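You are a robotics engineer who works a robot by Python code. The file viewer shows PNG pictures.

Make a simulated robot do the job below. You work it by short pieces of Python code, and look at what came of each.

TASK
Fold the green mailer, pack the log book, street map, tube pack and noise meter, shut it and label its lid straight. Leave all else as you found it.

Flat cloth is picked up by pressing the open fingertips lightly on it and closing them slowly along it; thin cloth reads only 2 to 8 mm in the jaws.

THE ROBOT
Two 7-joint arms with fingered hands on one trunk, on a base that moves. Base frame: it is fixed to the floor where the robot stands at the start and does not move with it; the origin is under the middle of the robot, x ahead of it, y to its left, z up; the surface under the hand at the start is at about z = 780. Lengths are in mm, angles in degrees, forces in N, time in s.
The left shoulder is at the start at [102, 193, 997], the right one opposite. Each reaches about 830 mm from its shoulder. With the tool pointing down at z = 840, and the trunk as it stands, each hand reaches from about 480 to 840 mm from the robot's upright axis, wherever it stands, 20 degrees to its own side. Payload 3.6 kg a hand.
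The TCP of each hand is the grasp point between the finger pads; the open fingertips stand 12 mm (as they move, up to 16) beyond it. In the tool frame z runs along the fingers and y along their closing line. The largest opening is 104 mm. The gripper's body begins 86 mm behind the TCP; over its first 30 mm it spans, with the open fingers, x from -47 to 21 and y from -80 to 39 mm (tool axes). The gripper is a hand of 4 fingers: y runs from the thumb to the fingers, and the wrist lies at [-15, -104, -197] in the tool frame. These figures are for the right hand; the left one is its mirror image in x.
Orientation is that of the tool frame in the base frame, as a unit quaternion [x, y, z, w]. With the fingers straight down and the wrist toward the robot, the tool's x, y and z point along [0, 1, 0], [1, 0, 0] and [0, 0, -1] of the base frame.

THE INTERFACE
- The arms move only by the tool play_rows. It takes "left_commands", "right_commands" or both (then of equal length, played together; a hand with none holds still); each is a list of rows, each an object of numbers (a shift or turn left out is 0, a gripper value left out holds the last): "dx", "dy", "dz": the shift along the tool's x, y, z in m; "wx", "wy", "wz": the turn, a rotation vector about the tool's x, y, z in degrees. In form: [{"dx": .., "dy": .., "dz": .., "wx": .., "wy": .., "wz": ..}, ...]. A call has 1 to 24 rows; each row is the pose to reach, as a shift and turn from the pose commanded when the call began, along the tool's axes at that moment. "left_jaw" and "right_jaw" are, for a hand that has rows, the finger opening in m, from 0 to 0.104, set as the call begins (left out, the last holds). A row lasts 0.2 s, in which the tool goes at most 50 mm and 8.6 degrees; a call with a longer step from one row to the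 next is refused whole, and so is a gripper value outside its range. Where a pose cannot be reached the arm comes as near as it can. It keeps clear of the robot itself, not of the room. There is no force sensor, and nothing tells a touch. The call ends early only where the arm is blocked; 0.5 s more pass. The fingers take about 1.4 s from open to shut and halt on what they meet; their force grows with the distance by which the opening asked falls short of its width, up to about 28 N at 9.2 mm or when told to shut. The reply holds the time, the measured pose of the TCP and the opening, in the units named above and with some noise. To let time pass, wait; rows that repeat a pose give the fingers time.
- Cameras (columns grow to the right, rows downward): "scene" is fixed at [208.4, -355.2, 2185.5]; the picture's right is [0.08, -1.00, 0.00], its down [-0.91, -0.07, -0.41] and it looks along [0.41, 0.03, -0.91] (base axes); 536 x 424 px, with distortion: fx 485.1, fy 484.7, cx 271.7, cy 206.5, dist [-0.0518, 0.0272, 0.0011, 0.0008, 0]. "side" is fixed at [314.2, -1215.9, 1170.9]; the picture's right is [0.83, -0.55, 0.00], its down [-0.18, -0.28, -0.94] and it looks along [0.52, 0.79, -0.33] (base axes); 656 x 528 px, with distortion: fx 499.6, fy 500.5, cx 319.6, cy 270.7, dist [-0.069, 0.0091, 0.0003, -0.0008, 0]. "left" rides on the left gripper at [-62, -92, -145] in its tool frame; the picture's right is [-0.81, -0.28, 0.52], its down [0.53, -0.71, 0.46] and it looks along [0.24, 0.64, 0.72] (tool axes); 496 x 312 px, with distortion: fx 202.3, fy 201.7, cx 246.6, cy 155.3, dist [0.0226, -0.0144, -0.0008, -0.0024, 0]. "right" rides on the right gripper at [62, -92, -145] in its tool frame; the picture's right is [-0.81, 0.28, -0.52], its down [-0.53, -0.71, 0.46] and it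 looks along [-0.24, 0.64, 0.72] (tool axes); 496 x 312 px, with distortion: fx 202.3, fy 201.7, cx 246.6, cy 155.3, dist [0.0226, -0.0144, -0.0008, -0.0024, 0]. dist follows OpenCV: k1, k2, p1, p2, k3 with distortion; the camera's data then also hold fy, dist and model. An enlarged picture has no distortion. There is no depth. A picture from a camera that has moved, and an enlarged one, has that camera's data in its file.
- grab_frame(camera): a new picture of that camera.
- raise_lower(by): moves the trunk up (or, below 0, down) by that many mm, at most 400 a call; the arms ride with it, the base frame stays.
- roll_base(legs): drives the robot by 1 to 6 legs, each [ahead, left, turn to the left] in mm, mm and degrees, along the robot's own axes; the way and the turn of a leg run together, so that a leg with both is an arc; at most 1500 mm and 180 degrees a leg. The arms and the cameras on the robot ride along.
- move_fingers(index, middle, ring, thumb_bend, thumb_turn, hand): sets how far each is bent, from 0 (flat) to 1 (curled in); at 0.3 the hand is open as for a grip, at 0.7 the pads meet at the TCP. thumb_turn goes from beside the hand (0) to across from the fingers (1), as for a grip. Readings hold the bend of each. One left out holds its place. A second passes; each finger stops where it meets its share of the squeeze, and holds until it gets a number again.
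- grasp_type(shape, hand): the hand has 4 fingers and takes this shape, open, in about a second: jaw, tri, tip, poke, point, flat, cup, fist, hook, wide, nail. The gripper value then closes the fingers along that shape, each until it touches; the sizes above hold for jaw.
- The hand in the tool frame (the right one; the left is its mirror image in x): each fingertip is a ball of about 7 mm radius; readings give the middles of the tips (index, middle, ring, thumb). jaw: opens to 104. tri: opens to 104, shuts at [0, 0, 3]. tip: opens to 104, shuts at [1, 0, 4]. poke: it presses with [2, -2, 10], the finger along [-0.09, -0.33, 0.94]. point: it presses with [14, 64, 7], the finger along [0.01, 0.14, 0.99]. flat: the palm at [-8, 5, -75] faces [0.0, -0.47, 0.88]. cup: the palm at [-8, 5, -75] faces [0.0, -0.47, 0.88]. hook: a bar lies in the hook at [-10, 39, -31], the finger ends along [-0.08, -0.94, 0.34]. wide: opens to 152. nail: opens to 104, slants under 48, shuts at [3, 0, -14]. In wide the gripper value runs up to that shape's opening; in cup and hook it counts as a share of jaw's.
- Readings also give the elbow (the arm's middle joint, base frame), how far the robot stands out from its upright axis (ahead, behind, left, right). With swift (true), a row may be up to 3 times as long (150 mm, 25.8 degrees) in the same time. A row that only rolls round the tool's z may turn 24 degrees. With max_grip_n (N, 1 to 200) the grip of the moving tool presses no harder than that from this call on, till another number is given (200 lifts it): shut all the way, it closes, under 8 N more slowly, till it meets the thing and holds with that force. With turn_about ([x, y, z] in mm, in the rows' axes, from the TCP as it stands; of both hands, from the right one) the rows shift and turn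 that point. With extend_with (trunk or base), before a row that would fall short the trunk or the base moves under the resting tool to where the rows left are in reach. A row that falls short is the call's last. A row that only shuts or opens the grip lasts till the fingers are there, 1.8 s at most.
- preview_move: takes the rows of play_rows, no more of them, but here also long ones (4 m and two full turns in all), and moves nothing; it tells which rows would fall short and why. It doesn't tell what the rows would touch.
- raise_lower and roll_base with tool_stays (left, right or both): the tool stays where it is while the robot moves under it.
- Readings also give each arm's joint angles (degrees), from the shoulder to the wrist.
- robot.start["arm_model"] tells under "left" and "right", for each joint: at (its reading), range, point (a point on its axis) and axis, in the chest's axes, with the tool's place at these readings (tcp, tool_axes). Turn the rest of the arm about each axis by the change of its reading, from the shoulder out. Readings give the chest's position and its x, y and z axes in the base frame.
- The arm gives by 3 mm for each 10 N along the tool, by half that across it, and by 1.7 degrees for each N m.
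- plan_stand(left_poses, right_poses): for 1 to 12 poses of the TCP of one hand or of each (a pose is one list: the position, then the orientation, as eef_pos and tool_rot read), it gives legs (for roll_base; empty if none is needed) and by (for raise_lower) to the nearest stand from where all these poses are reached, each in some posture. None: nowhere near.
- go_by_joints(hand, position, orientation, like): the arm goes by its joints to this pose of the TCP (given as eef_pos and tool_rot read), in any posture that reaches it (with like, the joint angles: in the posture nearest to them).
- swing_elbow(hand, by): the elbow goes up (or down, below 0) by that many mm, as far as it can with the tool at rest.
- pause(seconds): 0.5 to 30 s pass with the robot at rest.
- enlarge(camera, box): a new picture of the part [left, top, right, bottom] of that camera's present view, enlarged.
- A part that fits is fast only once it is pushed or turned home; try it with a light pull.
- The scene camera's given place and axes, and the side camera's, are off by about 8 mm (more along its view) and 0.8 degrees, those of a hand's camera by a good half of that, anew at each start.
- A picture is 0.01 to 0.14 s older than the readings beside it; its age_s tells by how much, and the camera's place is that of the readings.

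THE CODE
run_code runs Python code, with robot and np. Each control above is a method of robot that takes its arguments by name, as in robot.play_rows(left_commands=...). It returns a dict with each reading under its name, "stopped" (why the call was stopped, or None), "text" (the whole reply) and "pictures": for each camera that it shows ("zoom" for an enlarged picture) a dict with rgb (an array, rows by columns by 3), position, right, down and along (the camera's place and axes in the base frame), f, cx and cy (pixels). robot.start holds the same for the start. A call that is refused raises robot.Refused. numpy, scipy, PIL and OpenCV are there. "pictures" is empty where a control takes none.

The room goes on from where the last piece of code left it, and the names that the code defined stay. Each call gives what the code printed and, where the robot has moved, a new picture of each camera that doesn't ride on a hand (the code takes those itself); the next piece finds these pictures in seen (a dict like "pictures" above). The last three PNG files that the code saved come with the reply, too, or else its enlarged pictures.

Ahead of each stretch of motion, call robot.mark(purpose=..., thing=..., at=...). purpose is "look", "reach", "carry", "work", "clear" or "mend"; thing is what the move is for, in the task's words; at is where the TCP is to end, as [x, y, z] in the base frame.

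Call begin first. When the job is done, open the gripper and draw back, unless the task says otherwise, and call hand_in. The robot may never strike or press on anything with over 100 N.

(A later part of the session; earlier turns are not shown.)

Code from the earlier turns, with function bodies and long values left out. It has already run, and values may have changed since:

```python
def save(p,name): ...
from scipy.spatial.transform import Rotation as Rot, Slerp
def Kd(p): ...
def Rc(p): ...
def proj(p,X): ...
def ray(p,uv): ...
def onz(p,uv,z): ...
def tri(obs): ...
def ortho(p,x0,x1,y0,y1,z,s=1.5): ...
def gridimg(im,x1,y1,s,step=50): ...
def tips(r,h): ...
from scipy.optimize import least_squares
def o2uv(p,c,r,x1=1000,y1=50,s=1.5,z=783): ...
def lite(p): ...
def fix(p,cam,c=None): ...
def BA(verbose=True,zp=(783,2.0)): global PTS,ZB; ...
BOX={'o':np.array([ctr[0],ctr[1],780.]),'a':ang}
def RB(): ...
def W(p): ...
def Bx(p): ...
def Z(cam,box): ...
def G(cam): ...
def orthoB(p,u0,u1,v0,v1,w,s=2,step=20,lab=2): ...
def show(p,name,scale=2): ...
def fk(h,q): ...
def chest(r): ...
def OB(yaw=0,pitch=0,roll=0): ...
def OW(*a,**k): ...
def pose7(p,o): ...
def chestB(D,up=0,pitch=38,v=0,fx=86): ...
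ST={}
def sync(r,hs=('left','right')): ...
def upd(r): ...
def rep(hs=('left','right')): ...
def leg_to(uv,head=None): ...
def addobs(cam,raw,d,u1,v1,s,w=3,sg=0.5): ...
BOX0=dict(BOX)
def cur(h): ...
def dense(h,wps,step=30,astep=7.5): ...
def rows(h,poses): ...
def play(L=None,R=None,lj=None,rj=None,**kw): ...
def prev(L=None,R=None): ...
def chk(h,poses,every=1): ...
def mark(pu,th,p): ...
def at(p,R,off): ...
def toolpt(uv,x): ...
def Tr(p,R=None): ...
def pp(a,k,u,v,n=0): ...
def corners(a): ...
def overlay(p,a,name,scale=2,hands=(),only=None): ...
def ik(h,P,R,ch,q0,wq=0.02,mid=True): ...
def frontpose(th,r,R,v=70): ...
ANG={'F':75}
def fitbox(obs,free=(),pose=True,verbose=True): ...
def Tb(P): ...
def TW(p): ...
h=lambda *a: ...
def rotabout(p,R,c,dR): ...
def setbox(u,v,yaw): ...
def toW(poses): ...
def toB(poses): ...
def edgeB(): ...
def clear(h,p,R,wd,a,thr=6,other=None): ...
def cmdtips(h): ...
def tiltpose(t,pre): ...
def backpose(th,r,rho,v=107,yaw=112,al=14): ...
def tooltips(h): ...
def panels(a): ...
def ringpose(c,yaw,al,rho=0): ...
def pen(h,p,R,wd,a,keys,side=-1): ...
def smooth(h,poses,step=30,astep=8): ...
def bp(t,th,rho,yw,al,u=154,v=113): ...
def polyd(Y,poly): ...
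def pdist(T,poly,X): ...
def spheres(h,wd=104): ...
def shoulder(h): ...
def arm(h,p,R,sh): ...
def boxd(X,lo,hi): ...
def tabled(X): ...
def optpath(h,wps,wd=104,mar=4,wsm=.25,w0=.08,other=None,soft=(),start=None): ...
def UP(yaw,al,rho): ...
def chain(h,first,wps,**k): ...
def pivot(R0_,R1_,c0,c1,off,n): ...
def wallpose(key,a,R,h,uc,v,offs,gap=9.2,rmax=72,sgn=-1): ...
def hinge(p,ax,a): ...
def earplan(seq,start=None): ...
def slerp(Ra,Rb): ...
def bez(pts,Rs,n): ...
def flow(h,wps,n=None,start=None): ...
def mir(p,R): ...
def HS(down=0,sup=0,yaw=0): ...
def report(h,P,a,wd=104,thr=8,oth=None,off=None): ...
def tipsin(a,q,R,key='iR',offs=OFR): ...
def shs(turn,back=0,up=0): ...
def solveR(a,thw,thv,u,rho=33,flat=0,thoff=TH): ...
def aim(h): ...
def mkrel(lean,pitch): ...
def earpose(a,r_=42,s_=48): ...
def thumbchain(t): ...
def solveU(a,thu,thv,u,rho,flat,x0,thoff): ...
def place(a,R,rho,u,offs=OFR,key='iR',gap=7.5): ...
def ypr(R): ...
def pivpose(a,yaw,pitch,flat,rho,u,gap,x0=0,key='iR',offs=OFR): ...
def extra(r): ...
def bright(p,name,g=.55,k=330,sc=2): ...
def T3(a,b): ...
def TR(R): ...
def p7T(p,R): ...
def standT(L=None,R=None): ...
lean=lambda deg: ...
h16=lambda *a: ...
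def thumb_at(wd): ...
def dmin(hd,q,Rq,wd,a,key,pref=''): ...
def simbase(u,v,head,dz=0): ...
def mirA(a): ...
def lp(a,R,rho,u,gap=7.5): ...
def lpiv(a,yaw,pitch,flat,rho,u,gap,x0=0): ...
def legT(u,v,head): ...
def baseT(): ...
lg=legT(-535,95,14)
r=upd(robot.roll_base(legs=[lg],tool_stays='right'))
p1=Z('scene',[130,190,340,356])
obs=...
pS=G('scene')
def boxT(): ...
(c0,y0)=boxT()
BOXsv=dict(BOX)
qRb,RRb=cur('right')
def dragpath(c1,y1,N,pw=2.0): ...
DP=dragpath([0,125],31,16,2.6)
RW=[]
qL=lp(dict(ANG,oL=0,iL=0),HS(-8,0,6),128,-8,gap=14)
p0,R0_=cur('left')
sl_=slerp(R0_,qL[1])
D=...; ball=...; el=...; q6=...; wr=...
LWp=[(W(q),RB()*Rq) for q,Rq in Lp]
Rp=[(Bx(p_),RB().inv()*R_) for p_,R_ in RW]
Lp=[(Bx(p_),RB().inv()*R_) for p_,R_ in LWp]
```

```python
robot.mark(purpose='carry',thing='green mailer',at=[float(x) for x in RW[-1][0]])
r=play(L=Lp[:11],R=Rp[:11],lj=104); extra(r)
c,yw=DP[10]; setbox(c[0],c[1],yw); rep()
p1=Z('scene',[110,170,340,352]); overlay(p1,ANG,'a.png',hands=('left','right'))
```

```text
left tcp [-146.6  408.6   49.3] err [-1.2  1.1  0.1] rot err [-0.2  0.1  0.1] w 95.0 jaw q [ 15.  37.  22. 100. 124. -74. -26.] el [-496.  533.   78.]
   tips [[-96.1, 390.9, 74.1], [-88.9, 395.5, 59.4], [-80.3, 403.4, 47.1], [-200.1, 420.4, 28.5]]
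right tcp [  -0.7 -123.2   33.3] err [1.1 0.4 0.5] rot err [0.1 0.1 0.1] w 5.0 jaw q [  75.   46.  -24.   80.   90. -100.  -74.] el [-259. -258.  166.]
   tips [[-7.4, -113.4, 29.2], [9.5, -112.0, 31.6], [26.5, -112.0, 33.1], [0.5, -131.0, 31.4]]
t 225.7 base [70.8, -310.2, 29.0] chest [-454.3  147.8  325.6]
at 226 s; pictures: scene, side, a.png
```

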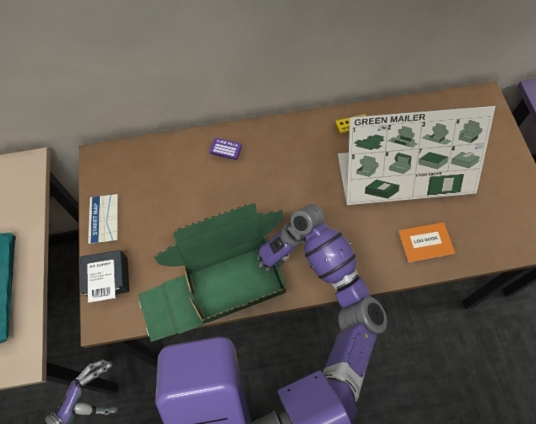

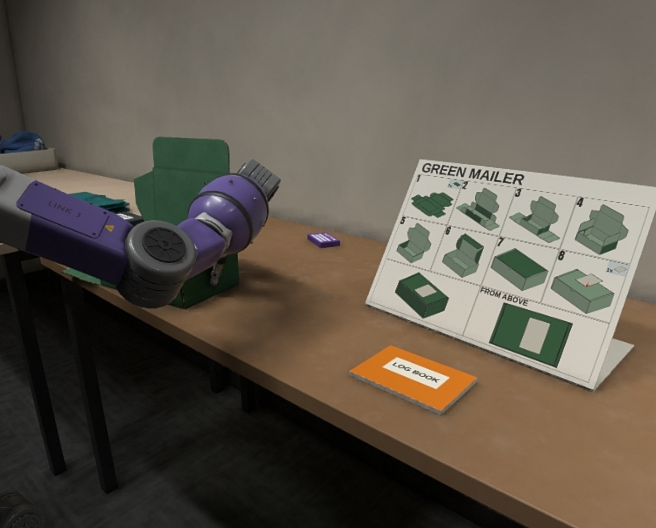

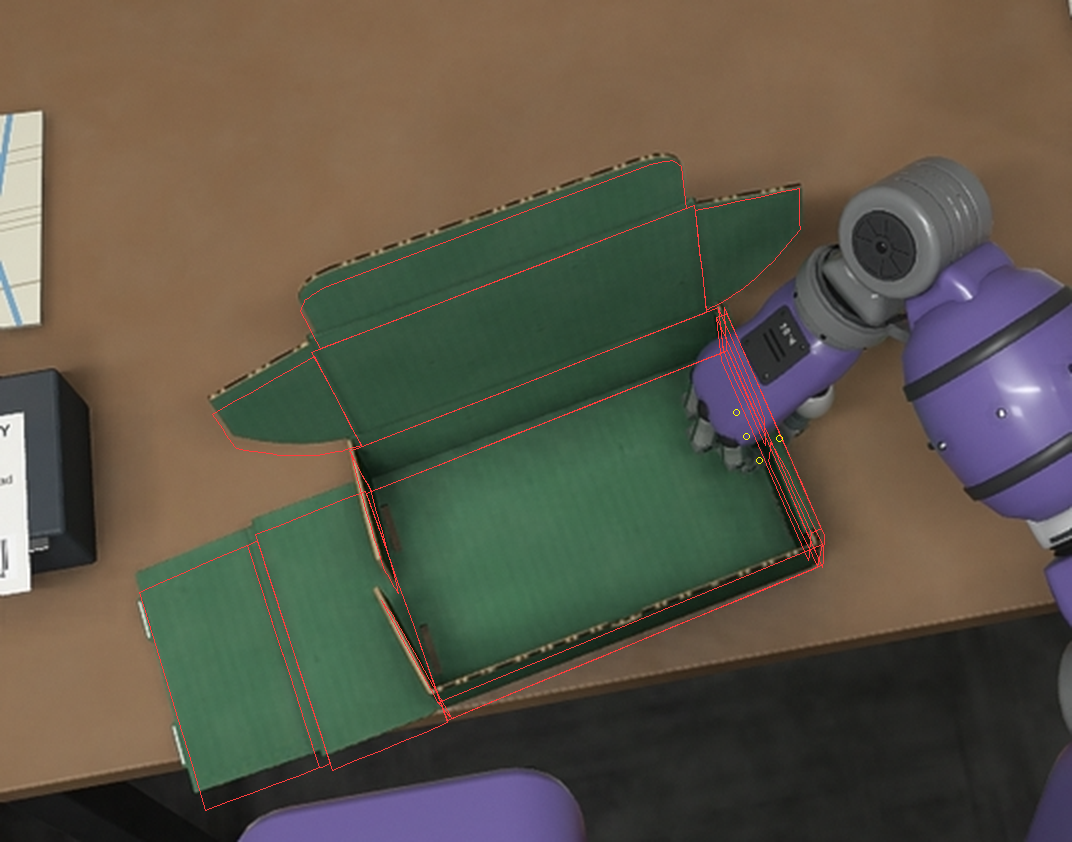

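```python
Rp=[(Bx(p_),RB().inv()*R_) for p_,R_ in RW]; Lp=[(Bx(p_),RB().inv()*R_) for p_,R_ in LWp]
r=play(L=Lp[11:],R=Rp[11:]); extra(r)
setbox(3.5,126,29); rep()
p1=Z('scene',[80,190,310,372]); overlay(p1,ANG,'a.png',hands=('left','right'))
p4=G('left'); overlay(p4,ANG,'d.png',hands=('left',),only=['base','F','eFL','eBL','B','iL','oL'])
p3=G('right'); overlay(p3,ANG,'b.png',hands=('left',),only=['base','F','eFL','eBL','B','iL','oL'])
```

```text
left tcp [-71.9 348.4 -20.3] err [-1.9 -0.1 -1. ] rot err [-0.2  0.2  0.1] w 95.0 jaw q [  7.  19.  18.  94. 131. -64. -16.] el [-425.  530.   40.]
   tips [[-13.8, 340.3, -14.3], [-13.9, 337.2, -30.9], [-12.2, 338.1, -47.9], [-130.3, 353.3, -19.3]]
right tcp [  -1.4 -123.7   35.8] err [-0.3 -1.   3. ] rot err [0.2 0.1 0.3] w 4.8 jaw q [  92.   32.  -38.   59.   87. -106.  -91.] el [-256. -180.  192.]
   tips [[-7.0, -114.9, 32.1], [7.8, -112.7, 32.5], [25.8, -111.8, 34.8], [0.4, -131.4, 33.4]]
t 229.5 base [70.8, -310.3, 29.0] chest [-421.5  218.3  325.6]
at 231 s; pictures: scene, side, a.png, d.png, b.png
```

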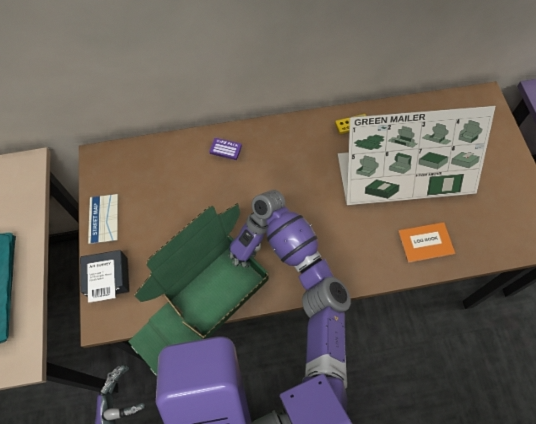

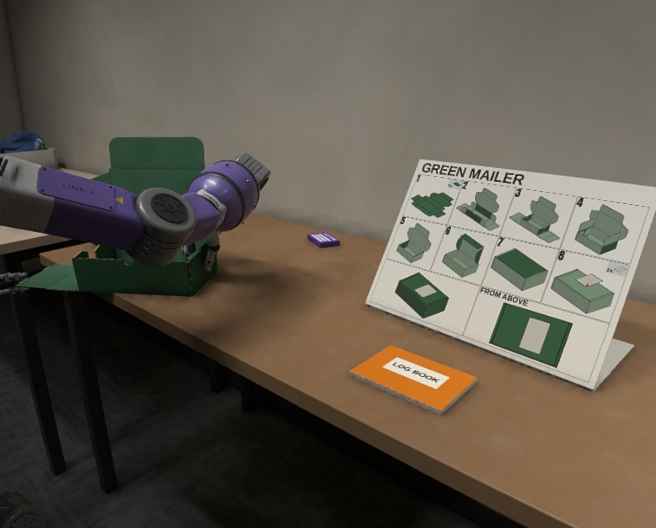

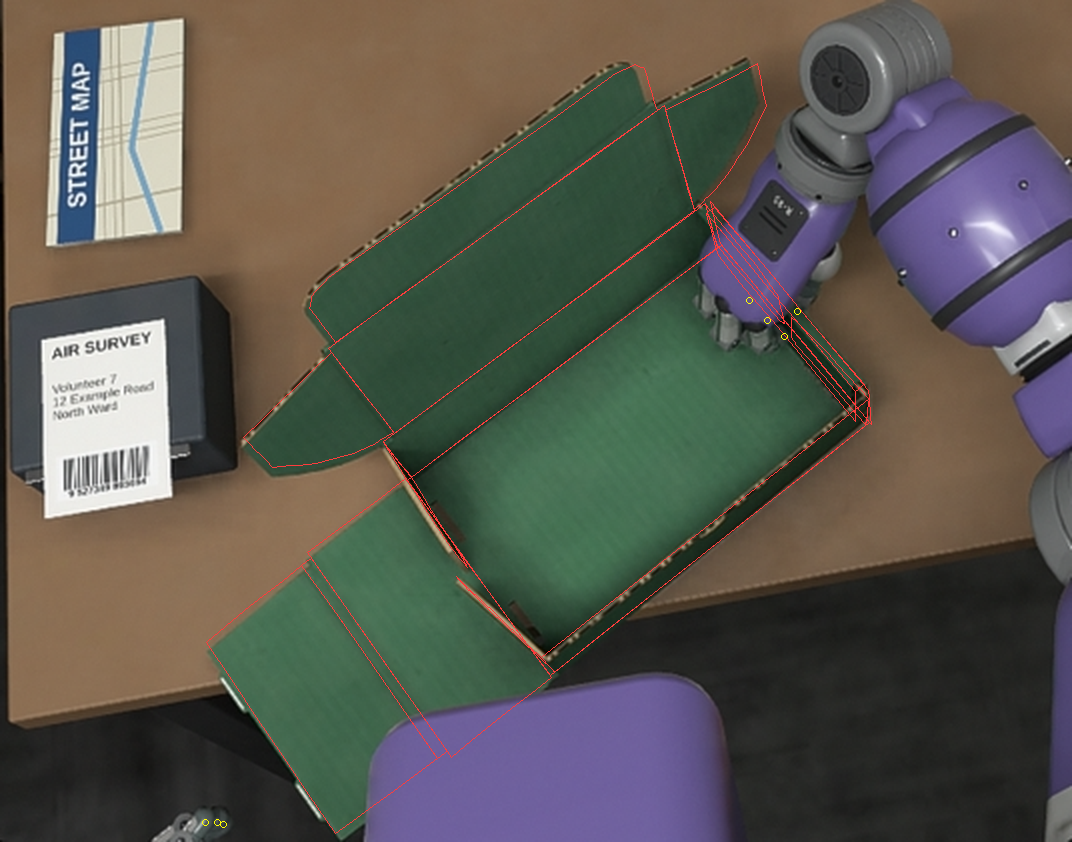

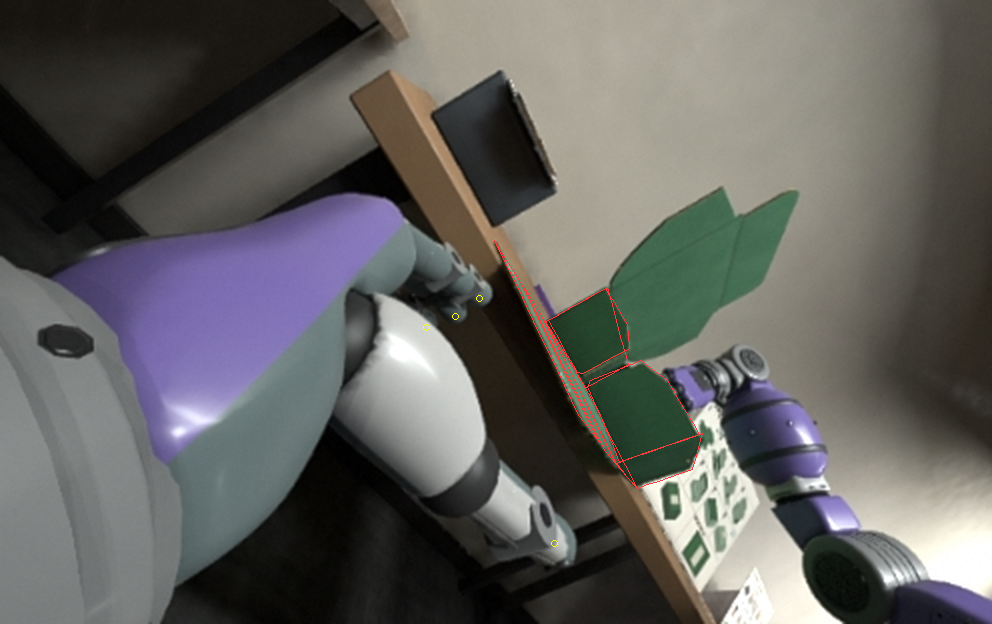

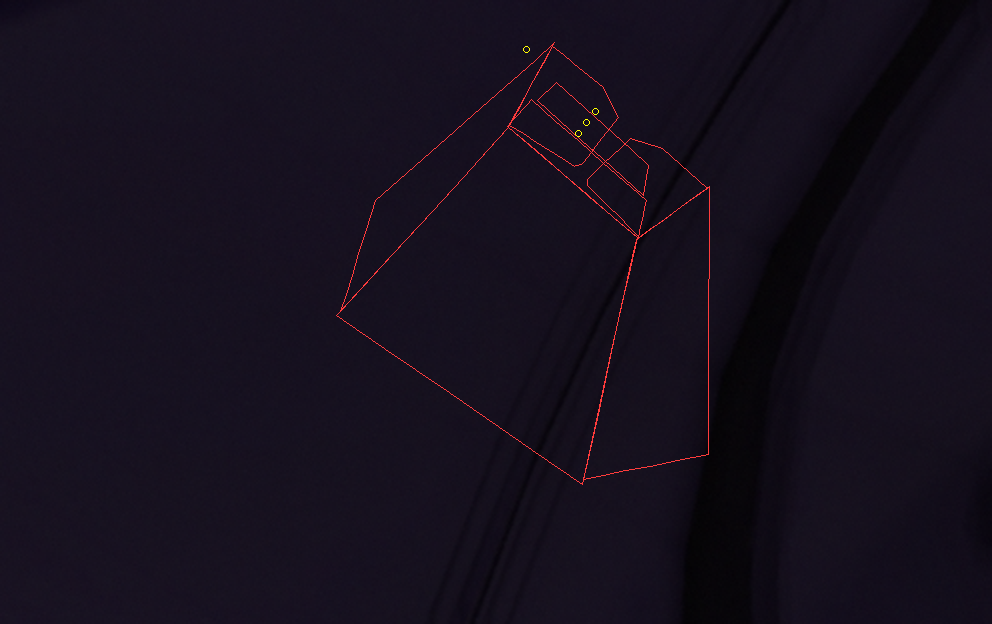

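```python
obs=[(p1,h(242,441),'dL',279,180,0),(p1,h(748,58),'dR',279,-180,0),(p1,h(210,652),'iL',73.3,280.6),(p1,h(341,838),'iL',-73.3,280.6),(p1,h(309,558),'oL',80.5,201.5),(p1,h(383,444),'B',154.5,123.3,0),(p1,h(548,659),'F',-155,123.3,0),(p1,h(552,678),'oL',-80.5,126.5),(p1,h(451,552),'eBL',137,197.4,0),(p1,h(459,579),'eFL',-137,197.4,0),(p1,h(869,422),'oR',-80.5,-126.5,-1.5),
(p4,h(723,187),'dL',279,180,0),(p4,h(700,437),'F',-155,123.3,0),(p4,h(608,288),'B',154.5,123.3,0)]
fitbox(obs,['F','B','eFL','eBL','rx']); ANG.update(rx=0)
FT=np.array(ST['left_fingertips'][:3],float)
RH0=mir([0,0,0],HS(-3,0,6))[1]; RH1=OB(-90); geo=slerp(RH0,RH1)
def lpose(a,R,rho,u,gap,flat=None):
    T=panels(a)['iL'][0]; M=T[:3,:3]; nn=M[:,2]
    if flat is not None:
        row=R.apply(FT[2]-FT[0]); ax=np.cross(row,nn); ax/=np.linalg.norm(ax)
        s=least_squares(lambda x:[max((Rot.from_rotvec(ax*x[0])*R).apply(FT[k]-FT[0])@nn-flat*f_ for k,f_ in((1,.55),(2,1)))],[0.]); 
        if s.x[0]<0: R=Rot.from_rotvec(ax*s.x[0])*R
    top=max(0,max(R.apply(o-FT[0])@nn for o in FT)); c=(T@np.array([u,208.3+rho,-gap-top,1]))[:3]
    return at(c,R,FT[0]),R
def ltips(a,q,R): return tipsin(a,q,R,'iL',FT)
SW=[];SA=[]
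for th,al,fr,rho,gap in [(0,0,-1,50,10),(12,7,-.5,50,7.5),(26,12,0,50,7.5),(40,14,.07,50,7.5),(54,16,.16,50,7.5),(67,17,.25,50,7.5),(79,18,.34,50,7.5),(90,19,.43,50,7),(90.5,34,.52,51,6.5),(90.5,52,.62,52,6.5),(90.5,70,.72,53,6.5),(90.5,88,.82,54,6.5),(90.5,105,.91,56,6.5),(90.5,121,.97,58,6.5),(90.5,135,1,61,6.5)]:
    a=dict(ANG,oL=th,iL=al,sL=min(max(al*.6,al-8),88),eFL=max(81,min(th+8,90)),eBL=max(86,min(th+8,90)))
    R=geo(fr) if fr>=0 else mir([0,0,0],HS(-3+5*fr,0,6))[1]
    q=lpose(a,R,rho,-8,gap,-4 if 60<th and al<110 else None); SW.append(q); SA.append(a); print(th,al,ltips(a,*q).round().tolist(),'thumb',(q[0]+q[1].apply([0,-59.5,2.5])).round(),round(np.degrees((q[1]*R.inv()).magnitude())))
oth=('right',Bx(ST['right_eef_pos']),cur('right')[1],7)
report('left',SW,SA,thr=9,oth=oth,off=FT[0])
Lin=flow('left',[(SW[0][0]+[0,30,-3],SW[0][1]),SW[0]],n=3); report('left',Lin,SA[0],thr=25,off=FT[0]); prev(L=Lin+smooth('left',SW,40)[3:])
```

```text
box in table frame [  3.4 126.1   0. ] yaw 30.03 {'F': 85.6, 'tilt': 0.0, 'B': 87.2, 'lid': 0.0, 'oL': 0.0, 'eBL': 85.5, 'rx': -0.2, 'ry': 0.0, 'dz': 0.0, 'eBR': 90.0, 'oR': 90.0, 'eFR': 92.0, 'eFL': 81.0, 'iR': 180.0, 'sR': 90.0} res mm [-0.4  0.7  0.6  0.9 -1.1 -1.5  0.4  0.9 -0.7  0.3 -0.6  1.2 -1.8 -0.2  2.2  0.4 -0.9 -1.2  0.   0.   2.  -2.2 -1.5  0.9  3.7 -0.9 -0.7 -0.4]
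0 0 [[-8.0, 50.0, -10.0], [-8.0, 47.0, -27.0], [-6.0, 48.0, -44.0]] thumb [-125.  270.  -14.] 0
12 7 [[-8.0, 50.0, -8.0], [-8.0, 42.0, -23.0], [-6.0, 38.0, -39.0]] thumb [-125.  268.   23.] 0
26 12 [[-8.0, 50.0, -8.0], [-8.0, 38.0, -20.0], [-6.0, 30.0, -34.0]] thumb [-125.  256.   57.] 0
40 14 [[-8.0, 50.0, -7.0], [-6.0, 36.0, -17.0], [-3.0, 25.0, -30.0]] thumb [-123.  246.   76.] 0
54 16 [[-8.0, 50.0, -8.0], [-4.0, 35.0, -14.0], [1.0, 22.0, -24.0]] thumb [-118.  233.   88.] 0
67 17 [[-8.0, 50.0, -7.0], [-2.0, 35.0, -12.0], [6.0, 21.0, -19.0]] thumb [-110.  219.   93.] 0
79 18 [[-8.0, 50.0, -8.0], [-0.0, 35.0, -10.0], [10.0, 22.0, -15.0]] thumb [-102.  204.   96.] 2
90 19 [[-8.0, 50.0, -7.0], [2.0, 36.0, -9.0], [13.0, 25.0, -14.0]] thumb [-95. 188.  98.] 9
90.5 34 [[-8.0, 51.0, -6.0], [4.0, 39.0, -9.0], [17.0, 30.0, -14.0]] thumb [-87. 180.  95.] 18
90.5 52 [[-8.0, 52.0, -7.0], [6.0, 43.0, -9.0], [20.0, 36.0, -14.0]] thumb [-72. 177.  83.] 25
90.5 70 [[-8.0, 53.0, -6.0], [8.0, 47.0, -9.0], [23.0, 43.0, -15.0]] thumb [-47. 179.  72.] 27
90.5 88 [[-8.0, 54.0, -6.0], [9.0, 51.0, -9.0], [24.0, 49.0, -15.0]] thumb [-20. 181.  63.] 24
90.5 105 [[-8.0, 56.0, -7.0], [9.0, 56.0, -9.0], [25.0, 55.0, -15.0]] thumb [ -2. 181.  57.] 17
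90.5 121 [[-8.0, 58.0, -8.0], [9.0, 59.0, -7.0], [26.0, 58.0, -9.0]] thumb [ -6. 184.  49.] 0
90.5 135 [[-8.0, 61.0, -7.0], [9.0, 62.0, -7.0], [26.0, 60.0, -10.0]] thumb [ -2. 190.  39.] 0
0 [-66. 266. -14.] [ -8. 258.  -8.] D 425 q6 41 ballT 284 iL/ix0:0
1 [-66. 265.  22.] [ -8. 256.  28.] D 387 q6 34 ballT 290 iL/ix0:-2
2 [-66. 252.  57.] [ -8. 244.  63.] D 349 q6 26 ballT 291 iL/ix0:-2
3 [-64. 238.  81.] [ -8. 224.  91.] D 334 q6 28 ballT 277 iL/ix0:-2
4 [-61. 218.  98.] [ -8. 198. 113.] D 326 q6 32 ballT 253 iL/ix0:-2
5 [-57. 197. 108.] [ -8. 170. 126.] D 327 q6 38 ballT 227 iL/ix0:-2
6 [-52. 176. 113.] [ -8. 142. 133.] D 325 q6 44 ballT 205 iL/ix0:-2
7 [-49. 154. 115.] [ -8. 115. 133.] D 310 q6 53 ballT 197 iL/ix0:-2
8 [-45. 142. 112.] [ -8.  99. 128.] D 295 q6 65 ballT 197 iL/ix0:-3
9 [-37. 133. 103.] [ -8.  84. 118.] D 292 q6 73 ballT 191 iL/ix0:-3
10 [-25. 127.  90.] [ -8.  72. 104.] D 307 q6 74 ballT 180 iL/ix0:-3
11 [-12. 124.  78.] [-8. 65. 86.] D 336 q6 75 ballT 165 iL/ix0:-3
12 [ -2. 122.  66.] [-8. 63. 68.] D 369 q6 80 ballT 153 iL/ix0:-3
13 [ -4. 124.  54.] [-8. 66. 53.] D 406 q6 85 ballT 140 iL/md0:-2
14 [ -2. 130.  41.] [-8. 71. 38.] D 406 q6 86 ballT 135 iL/ix0:-3
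0 [-65. 322. -19.] [ -7. 313. -13.] D 442 q6 50 ballT 307 
1 [-66. 294. -17.] [ -8. 286. -11.] D 433 q6 46 ballT 296 iL/ix0:4
2 [-66. 266. -14.] [ -8. 258.  -8.] D 425 q6 41 ballT 284 iL/ix0:0
every row is in reach
left fingertips at the last pose, as now bent (base frame): [[525.0, -99.0, 818.0], [537.0, -87.0, 817.0], [549.0, -76.0, 821.0], [445.0, -11.0, 820.0]]
at 233 s; pictures: scene, side
```

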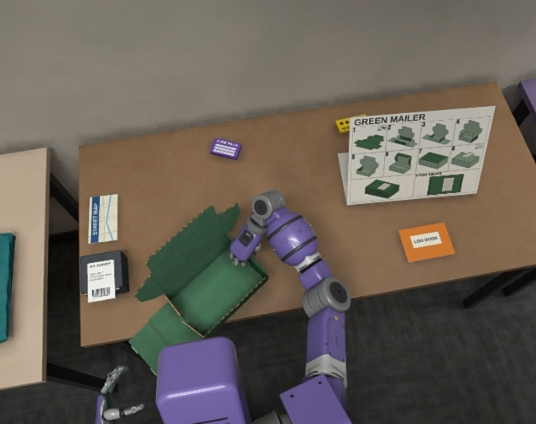

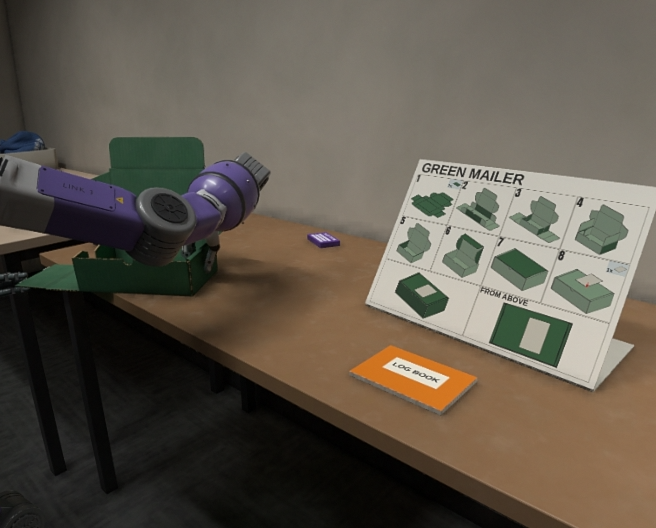

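```python
Lin=[(q+[0,0,-2*(i>0)],Rq) for i,(q,Rq) in enumerate(Lin)]
q,Rq=cur('right')
mark('reach','green mailer left side wall',Lin[-1][0])
r=play(L=Lin,R=[(q+[0,0,-3],Rq)]); extra(r); rep()
p4=G('left'); overlay(p4,SA[0],'b.png',hands=('left',),only=['base','F','eFL','eBL','B','iL','oL'])
if not r['stopped']:
    mark('work','green mailer left side wall',SW[7][0])
    r=play(L=smooth('left',SW[1:5],20)); extra(r); rep()
a=SA[4]
p1=Z('scene',[100,210,280,352]); overlay(p1,a,'a.png',hands=('left','right'))
p4=G('left'); overlay(p4,a,'d.png',hands=('left',),only=['base','F','eFL','eBL','B','iL','oL'])
```

```text
left tcp [-68.1 267.  -16.8] err [-2.   0.5 -0.4] rot err [-0.   0.1 -0.1] w 95.0 jaw q [  8.  13.  10. 101. 124. -52. -16.] el [-424.  507.   29.]
   tips [[-10.0, 258.8, -10.8], [-10.0, 255.7, -27.4], [-8.4, 256.6, -44.3], [-126.4, 272.0, -15.8]]
right tcp [  -3.8 -123.8   35.3] err [-0.5 -1.   5.5] rot err [-0.  -0.1  0.2] w 4.8 jaw q [  92.   32.  -38.   59.   87. -106.  -91.] el [-260. -176.  191.]
   tips [[-9.7, -114.8, 31.0], [4.9, -113.4, 33.0], [23.4, -111.3, 34.3], [-2.0, -132.2, 32.0]]
t 234.8 base [70.8, -310.3, 29.0] chest [-418.7  224.5  326.9]
left tcp [-60.6 220.6  97.7] err [ 0.7  2.3 -0.4] rot err [ 0.2 -0.   0.4] w 93.9 jaw q [ 15.  35.   1. 126. 104. -36.  10.] el [-347.  591.   65.]
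   tips [[-6.7, 201.0, 112.9], [-3.6, 201.6, 96.0], [2.2, 206.4, 80.7], [-116.3, 236.2, 88.5]]
right tcp [  -3.2 -124.1   32.8] err [ 0.1 -1.2  3. ] rot err [ 0.6 -0.  -0.1] w 5.8 jaw q [  92.   32.  -38.   58.   88. -106.  -92.] el [-260. -175.  195.]
   tips [[-10.0, -116.3, 30.1], [6.5, -114.8, 30.3], [23.0, -113.3, 33.3], [-1.8, -134.9, 29.2]]
t 237.1 base [70.8, -310.3, 29.0] chest [-419.1  224.1  327.8]
at 238 s; pictures: scene, side, b.png, a.png, d.png
```

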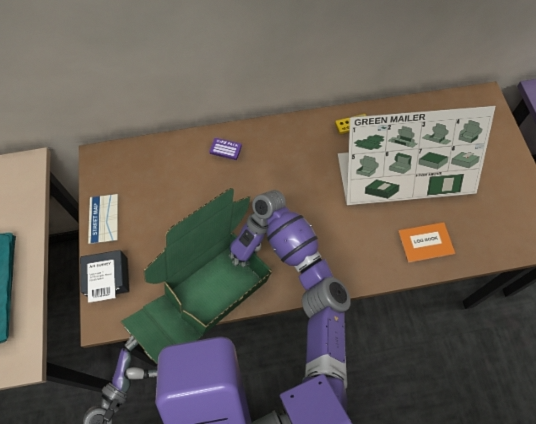

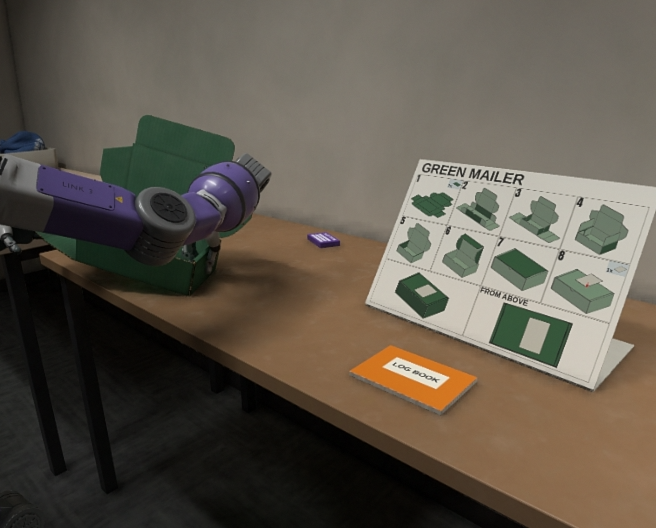

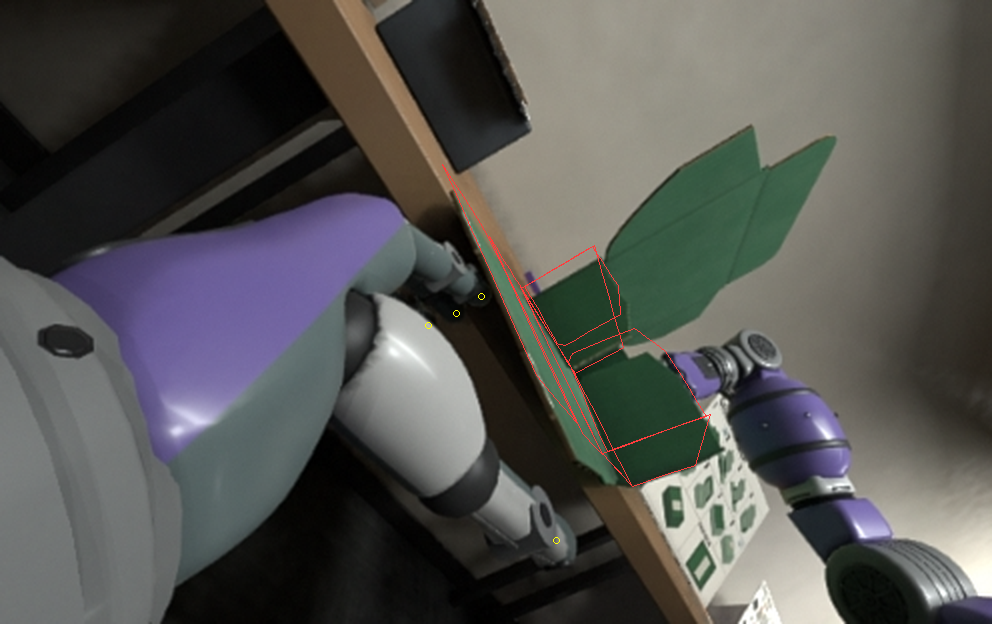

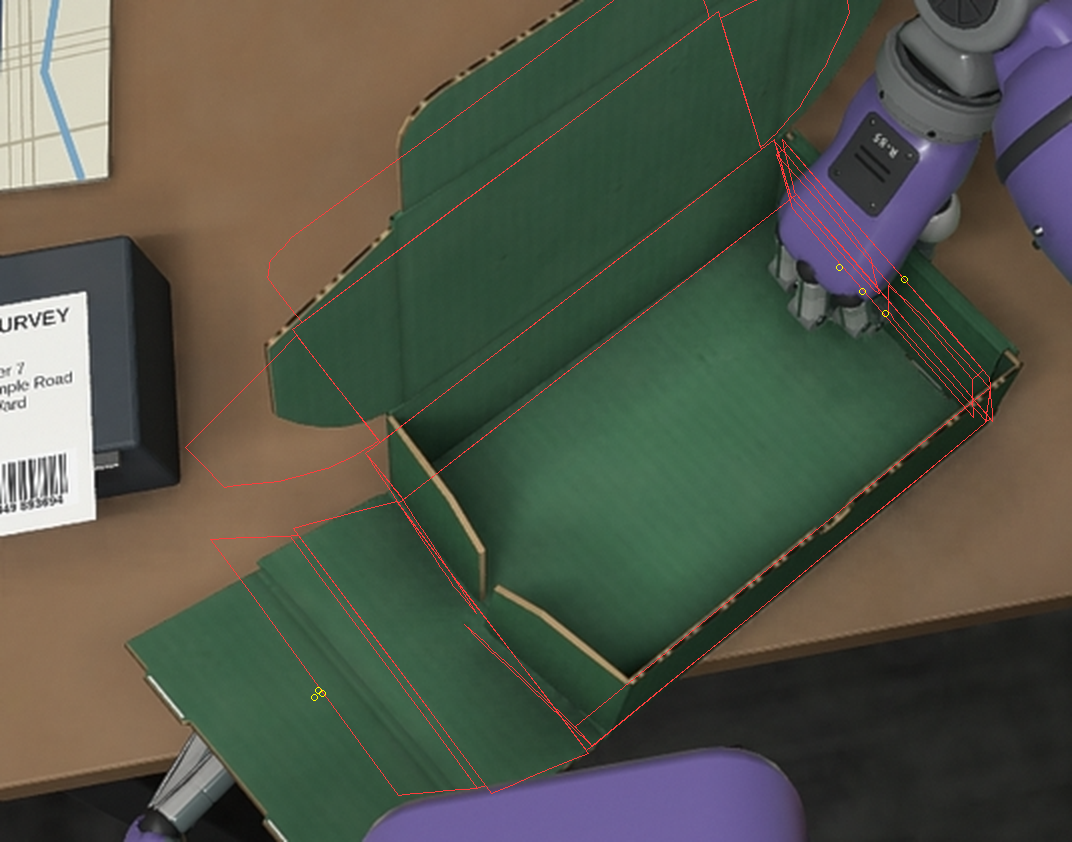

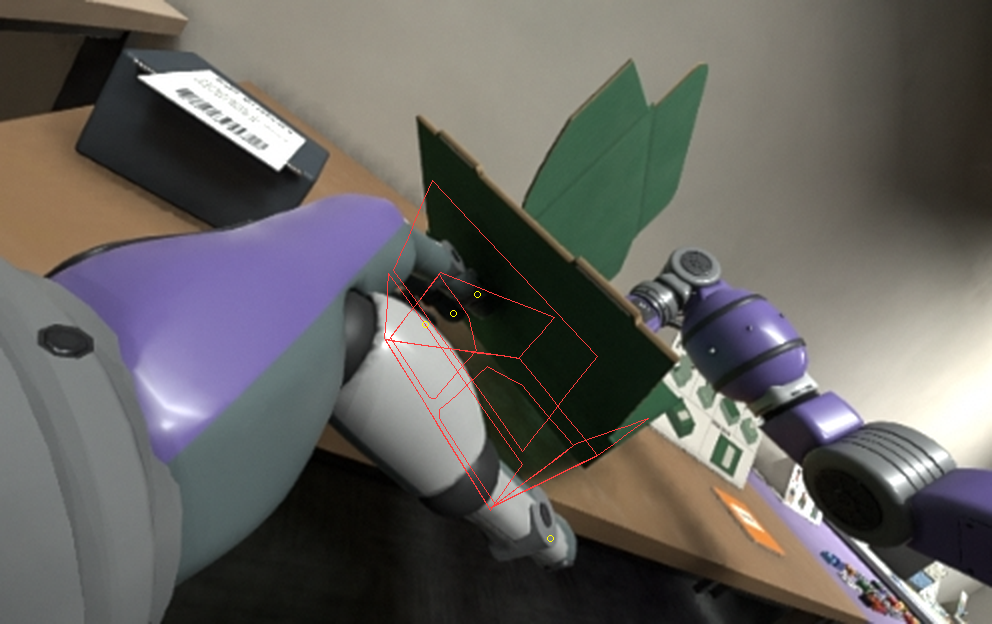

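```python
ANG.update(rx=13,dz=29,oL=15,iL=5); ANG.pop('sL',None)
p2=Z('side',[20,100,280,310]); p1b=Z('scene',[100,175,310,375])
obs=[(p1,h(266,347),'dL',279,180,0),(p1,h(126,645),'iL',73.3,280.6),(p1,h(258,565),'oL',80.5,201.5),(p1,h(390,415),'B',154.5,123.3,0),(p1,h(629,682),'F',-155,123.3,0),(p1,h(483,551),'eBL',137,197.4,0),(p1,h(497,588),'eFL',-137,197.4,0),(p1,h(1018,362),'F',-155,-123.3,0),(p1,h(391,229),'dL',302,115,0),
(p4,h(631,60),'dL',279,180,0),(p4,h(418,117),'iL',73.3,280.6,0),(p4,h(676,360),'iL',-73.3,280.6,0),(p4,h(583,467),'oL',-80.5,201.5,-1.5)]
sv=dict(BOX); fitbox(obs,['F','B','eFL','eBL','rx','ry','dz','oL','iL']); rep()
overlay(p1b,ANG,'a.png',hands=('left','right')); overlay(p2,ANG,'b.png',hands=('left','right')); overlay(p4,ANG,'d.png',hands=('left',),only=['base','F','iL','oL'])
print(ltips(ANG,Bx(ST['left_eef_pos']),cur('left')[1]).round(1)); print(corners(ANG)['base'].round(1))
print(clear('right',Bx(ST['right_eef_pos']),cur('right')[1],6,ANG,30))
```

```text
box in table frame [ -4.8 123.6   0. ] yaw 33.68 {'F': 87.3, 'tilt': 0.0, 'B': 85.9, 'lid': 0.0, 'oL': 11.1, 'eBL': 86.4, 'rx': 15.4, 'ry': -1.3, 'dz': 33.4, 'eBR': 90.0, 'oR': 90.0, 'eFR': 92.0, 'eFL': 81.8, 'iR': 180.0, 'sR': 90.0, 'iL': 20.1} res mm [ 0.  -0.3  2.5 -0.3 -2.   4.1 -1.6 -0.5 -1.5  0.6 -0.4 -0.5  0.   0.   0.4  0.3  0.9  0.3  0.1 -0.1  2.3  1.4 -4.4  1.   2.9 -3.5]
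left tcp [-38.2 221.6  97.7] err [ 0.8  2.2 -0.4] rot err [ 0.2 -0.1  0.4] w 93.9 jaw q [ 15.  35.   1. 126. 104. -36.  10.] el [-301.  609.   65.]
   tips [[14.4, 198.6, 112.9], [17.4, 199.0, 96.0], [23.5, 203.4, 80.7], [-92.8, 240.7, 88.5]]
right tcp [  -2.8 -126.1   32.8] err [ 0.  -1.2  3. ] rot err [ 0.6 -0.1 -0.1] w 5.8 jaw q [  92.   32.  -38.   58.   88. -106.  -92.] el [-262. -160.  195.]
   tips [[-9.1, -117.8, 30.1], [7.4, -117.4, 30.3], [24.0, -117.0, 33.3], [-2.2, -136.9, 29.2]]
t 237.1 base [70.8, -310.3, 29.0] chest [-395.8  247.8  327.8]
[[ 14.8   6.8   1.4]
 [ 18.1  -4.6 -10.7]
 [ 23.8 -12.8 -24.4]]
[[ -78.6 -122.2   -0.4]
 [  79.3 -122.6    3.2]
 [  78.6  121.3   70.5]
 [ -79.4  121.7   66.9]]
base/md0:15 eFR/ix0:-1 eBR/md0:1 oR/th1:-3 sR/th1:-3 iR/ix0:-3 table/md0:20
at 240 s; pictures: a.png, b.png, d.png
```

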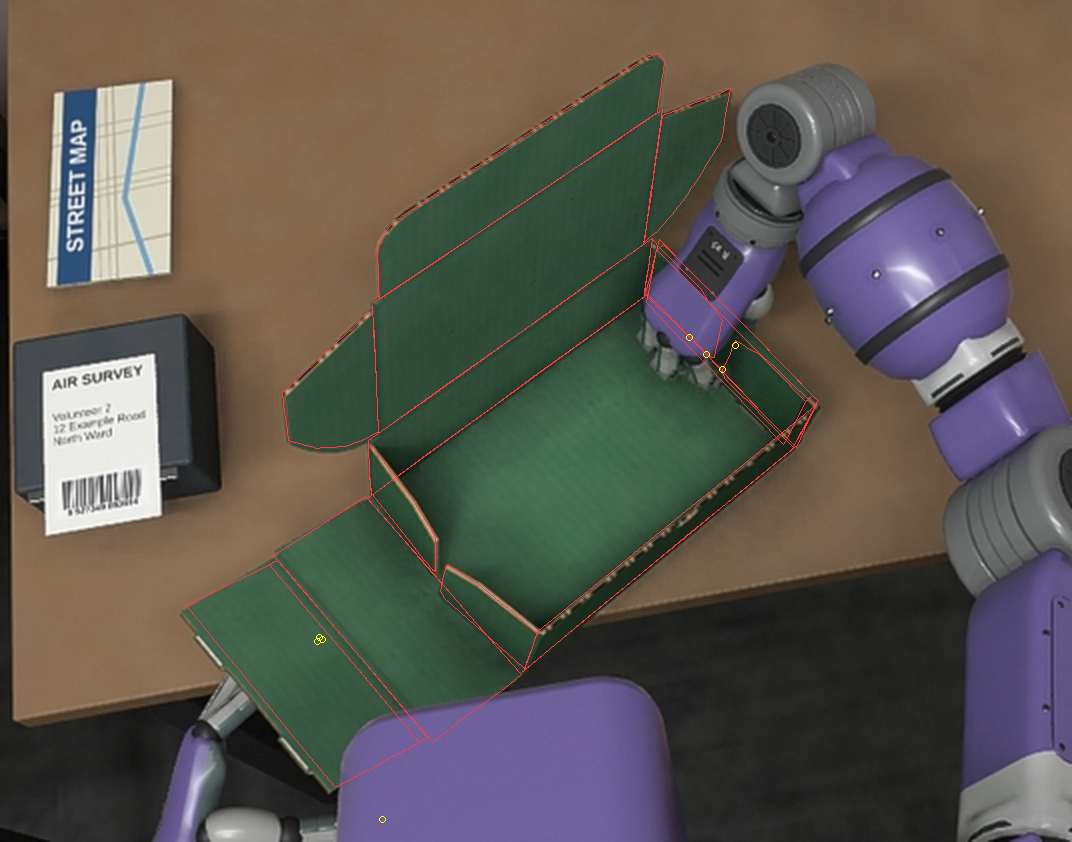

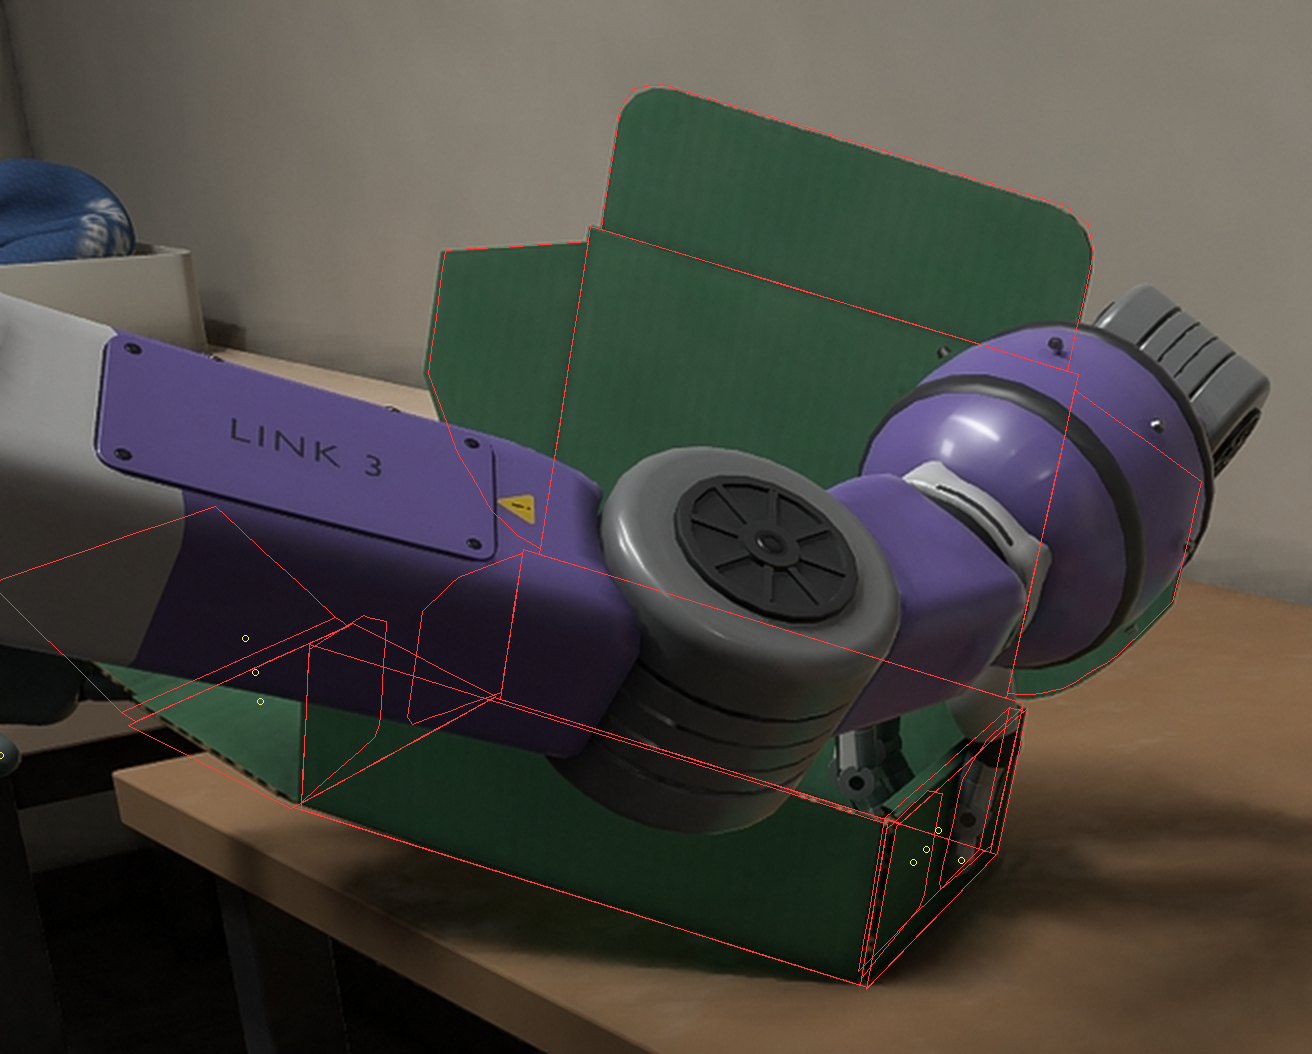

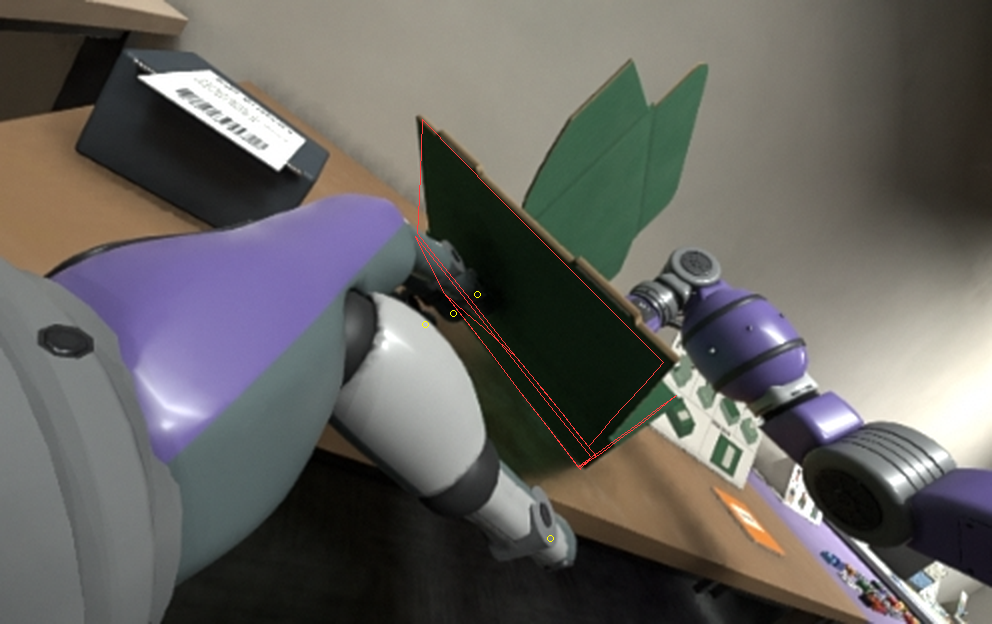

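```python
za=Z('scene',[150,280,225,345]); bright(za,'a.png',.7,330)
zb=Z('side',[10,205,110,285]); bright(zb,'b.png',.6,330)
zc=Z('left',[190,40,370,260]); bright(zc,'d.png',.45,380,3)
print(ST['left_fingertips'],ST['left_bend'],FT, ST['right_fingertips'],ST['right_bend'])
```

```text
[[-6.0, 59.0, 2.0], [11.1, 58.9, 3.6], [27.7, 60.5, 0.2], [-0.7, -58.6, 1.3]] [0.32, 0.3, 0.3, 0.35, 0.97] [[-5.8 58.6  2.9]
 [11.1 58.9  3.6]
 [27.7 60.5  0.2]] [[6.1, 8.3, 2.9], [-10.4, 8.4, 2.5], [-27.0, 8.6, -0.8], [-0.5, -10.9, 3.5]] [0.7, 0.7, 0.7, 0.68, 1.0]
at 245 s; pictures: a.png, b.png, d.png
```

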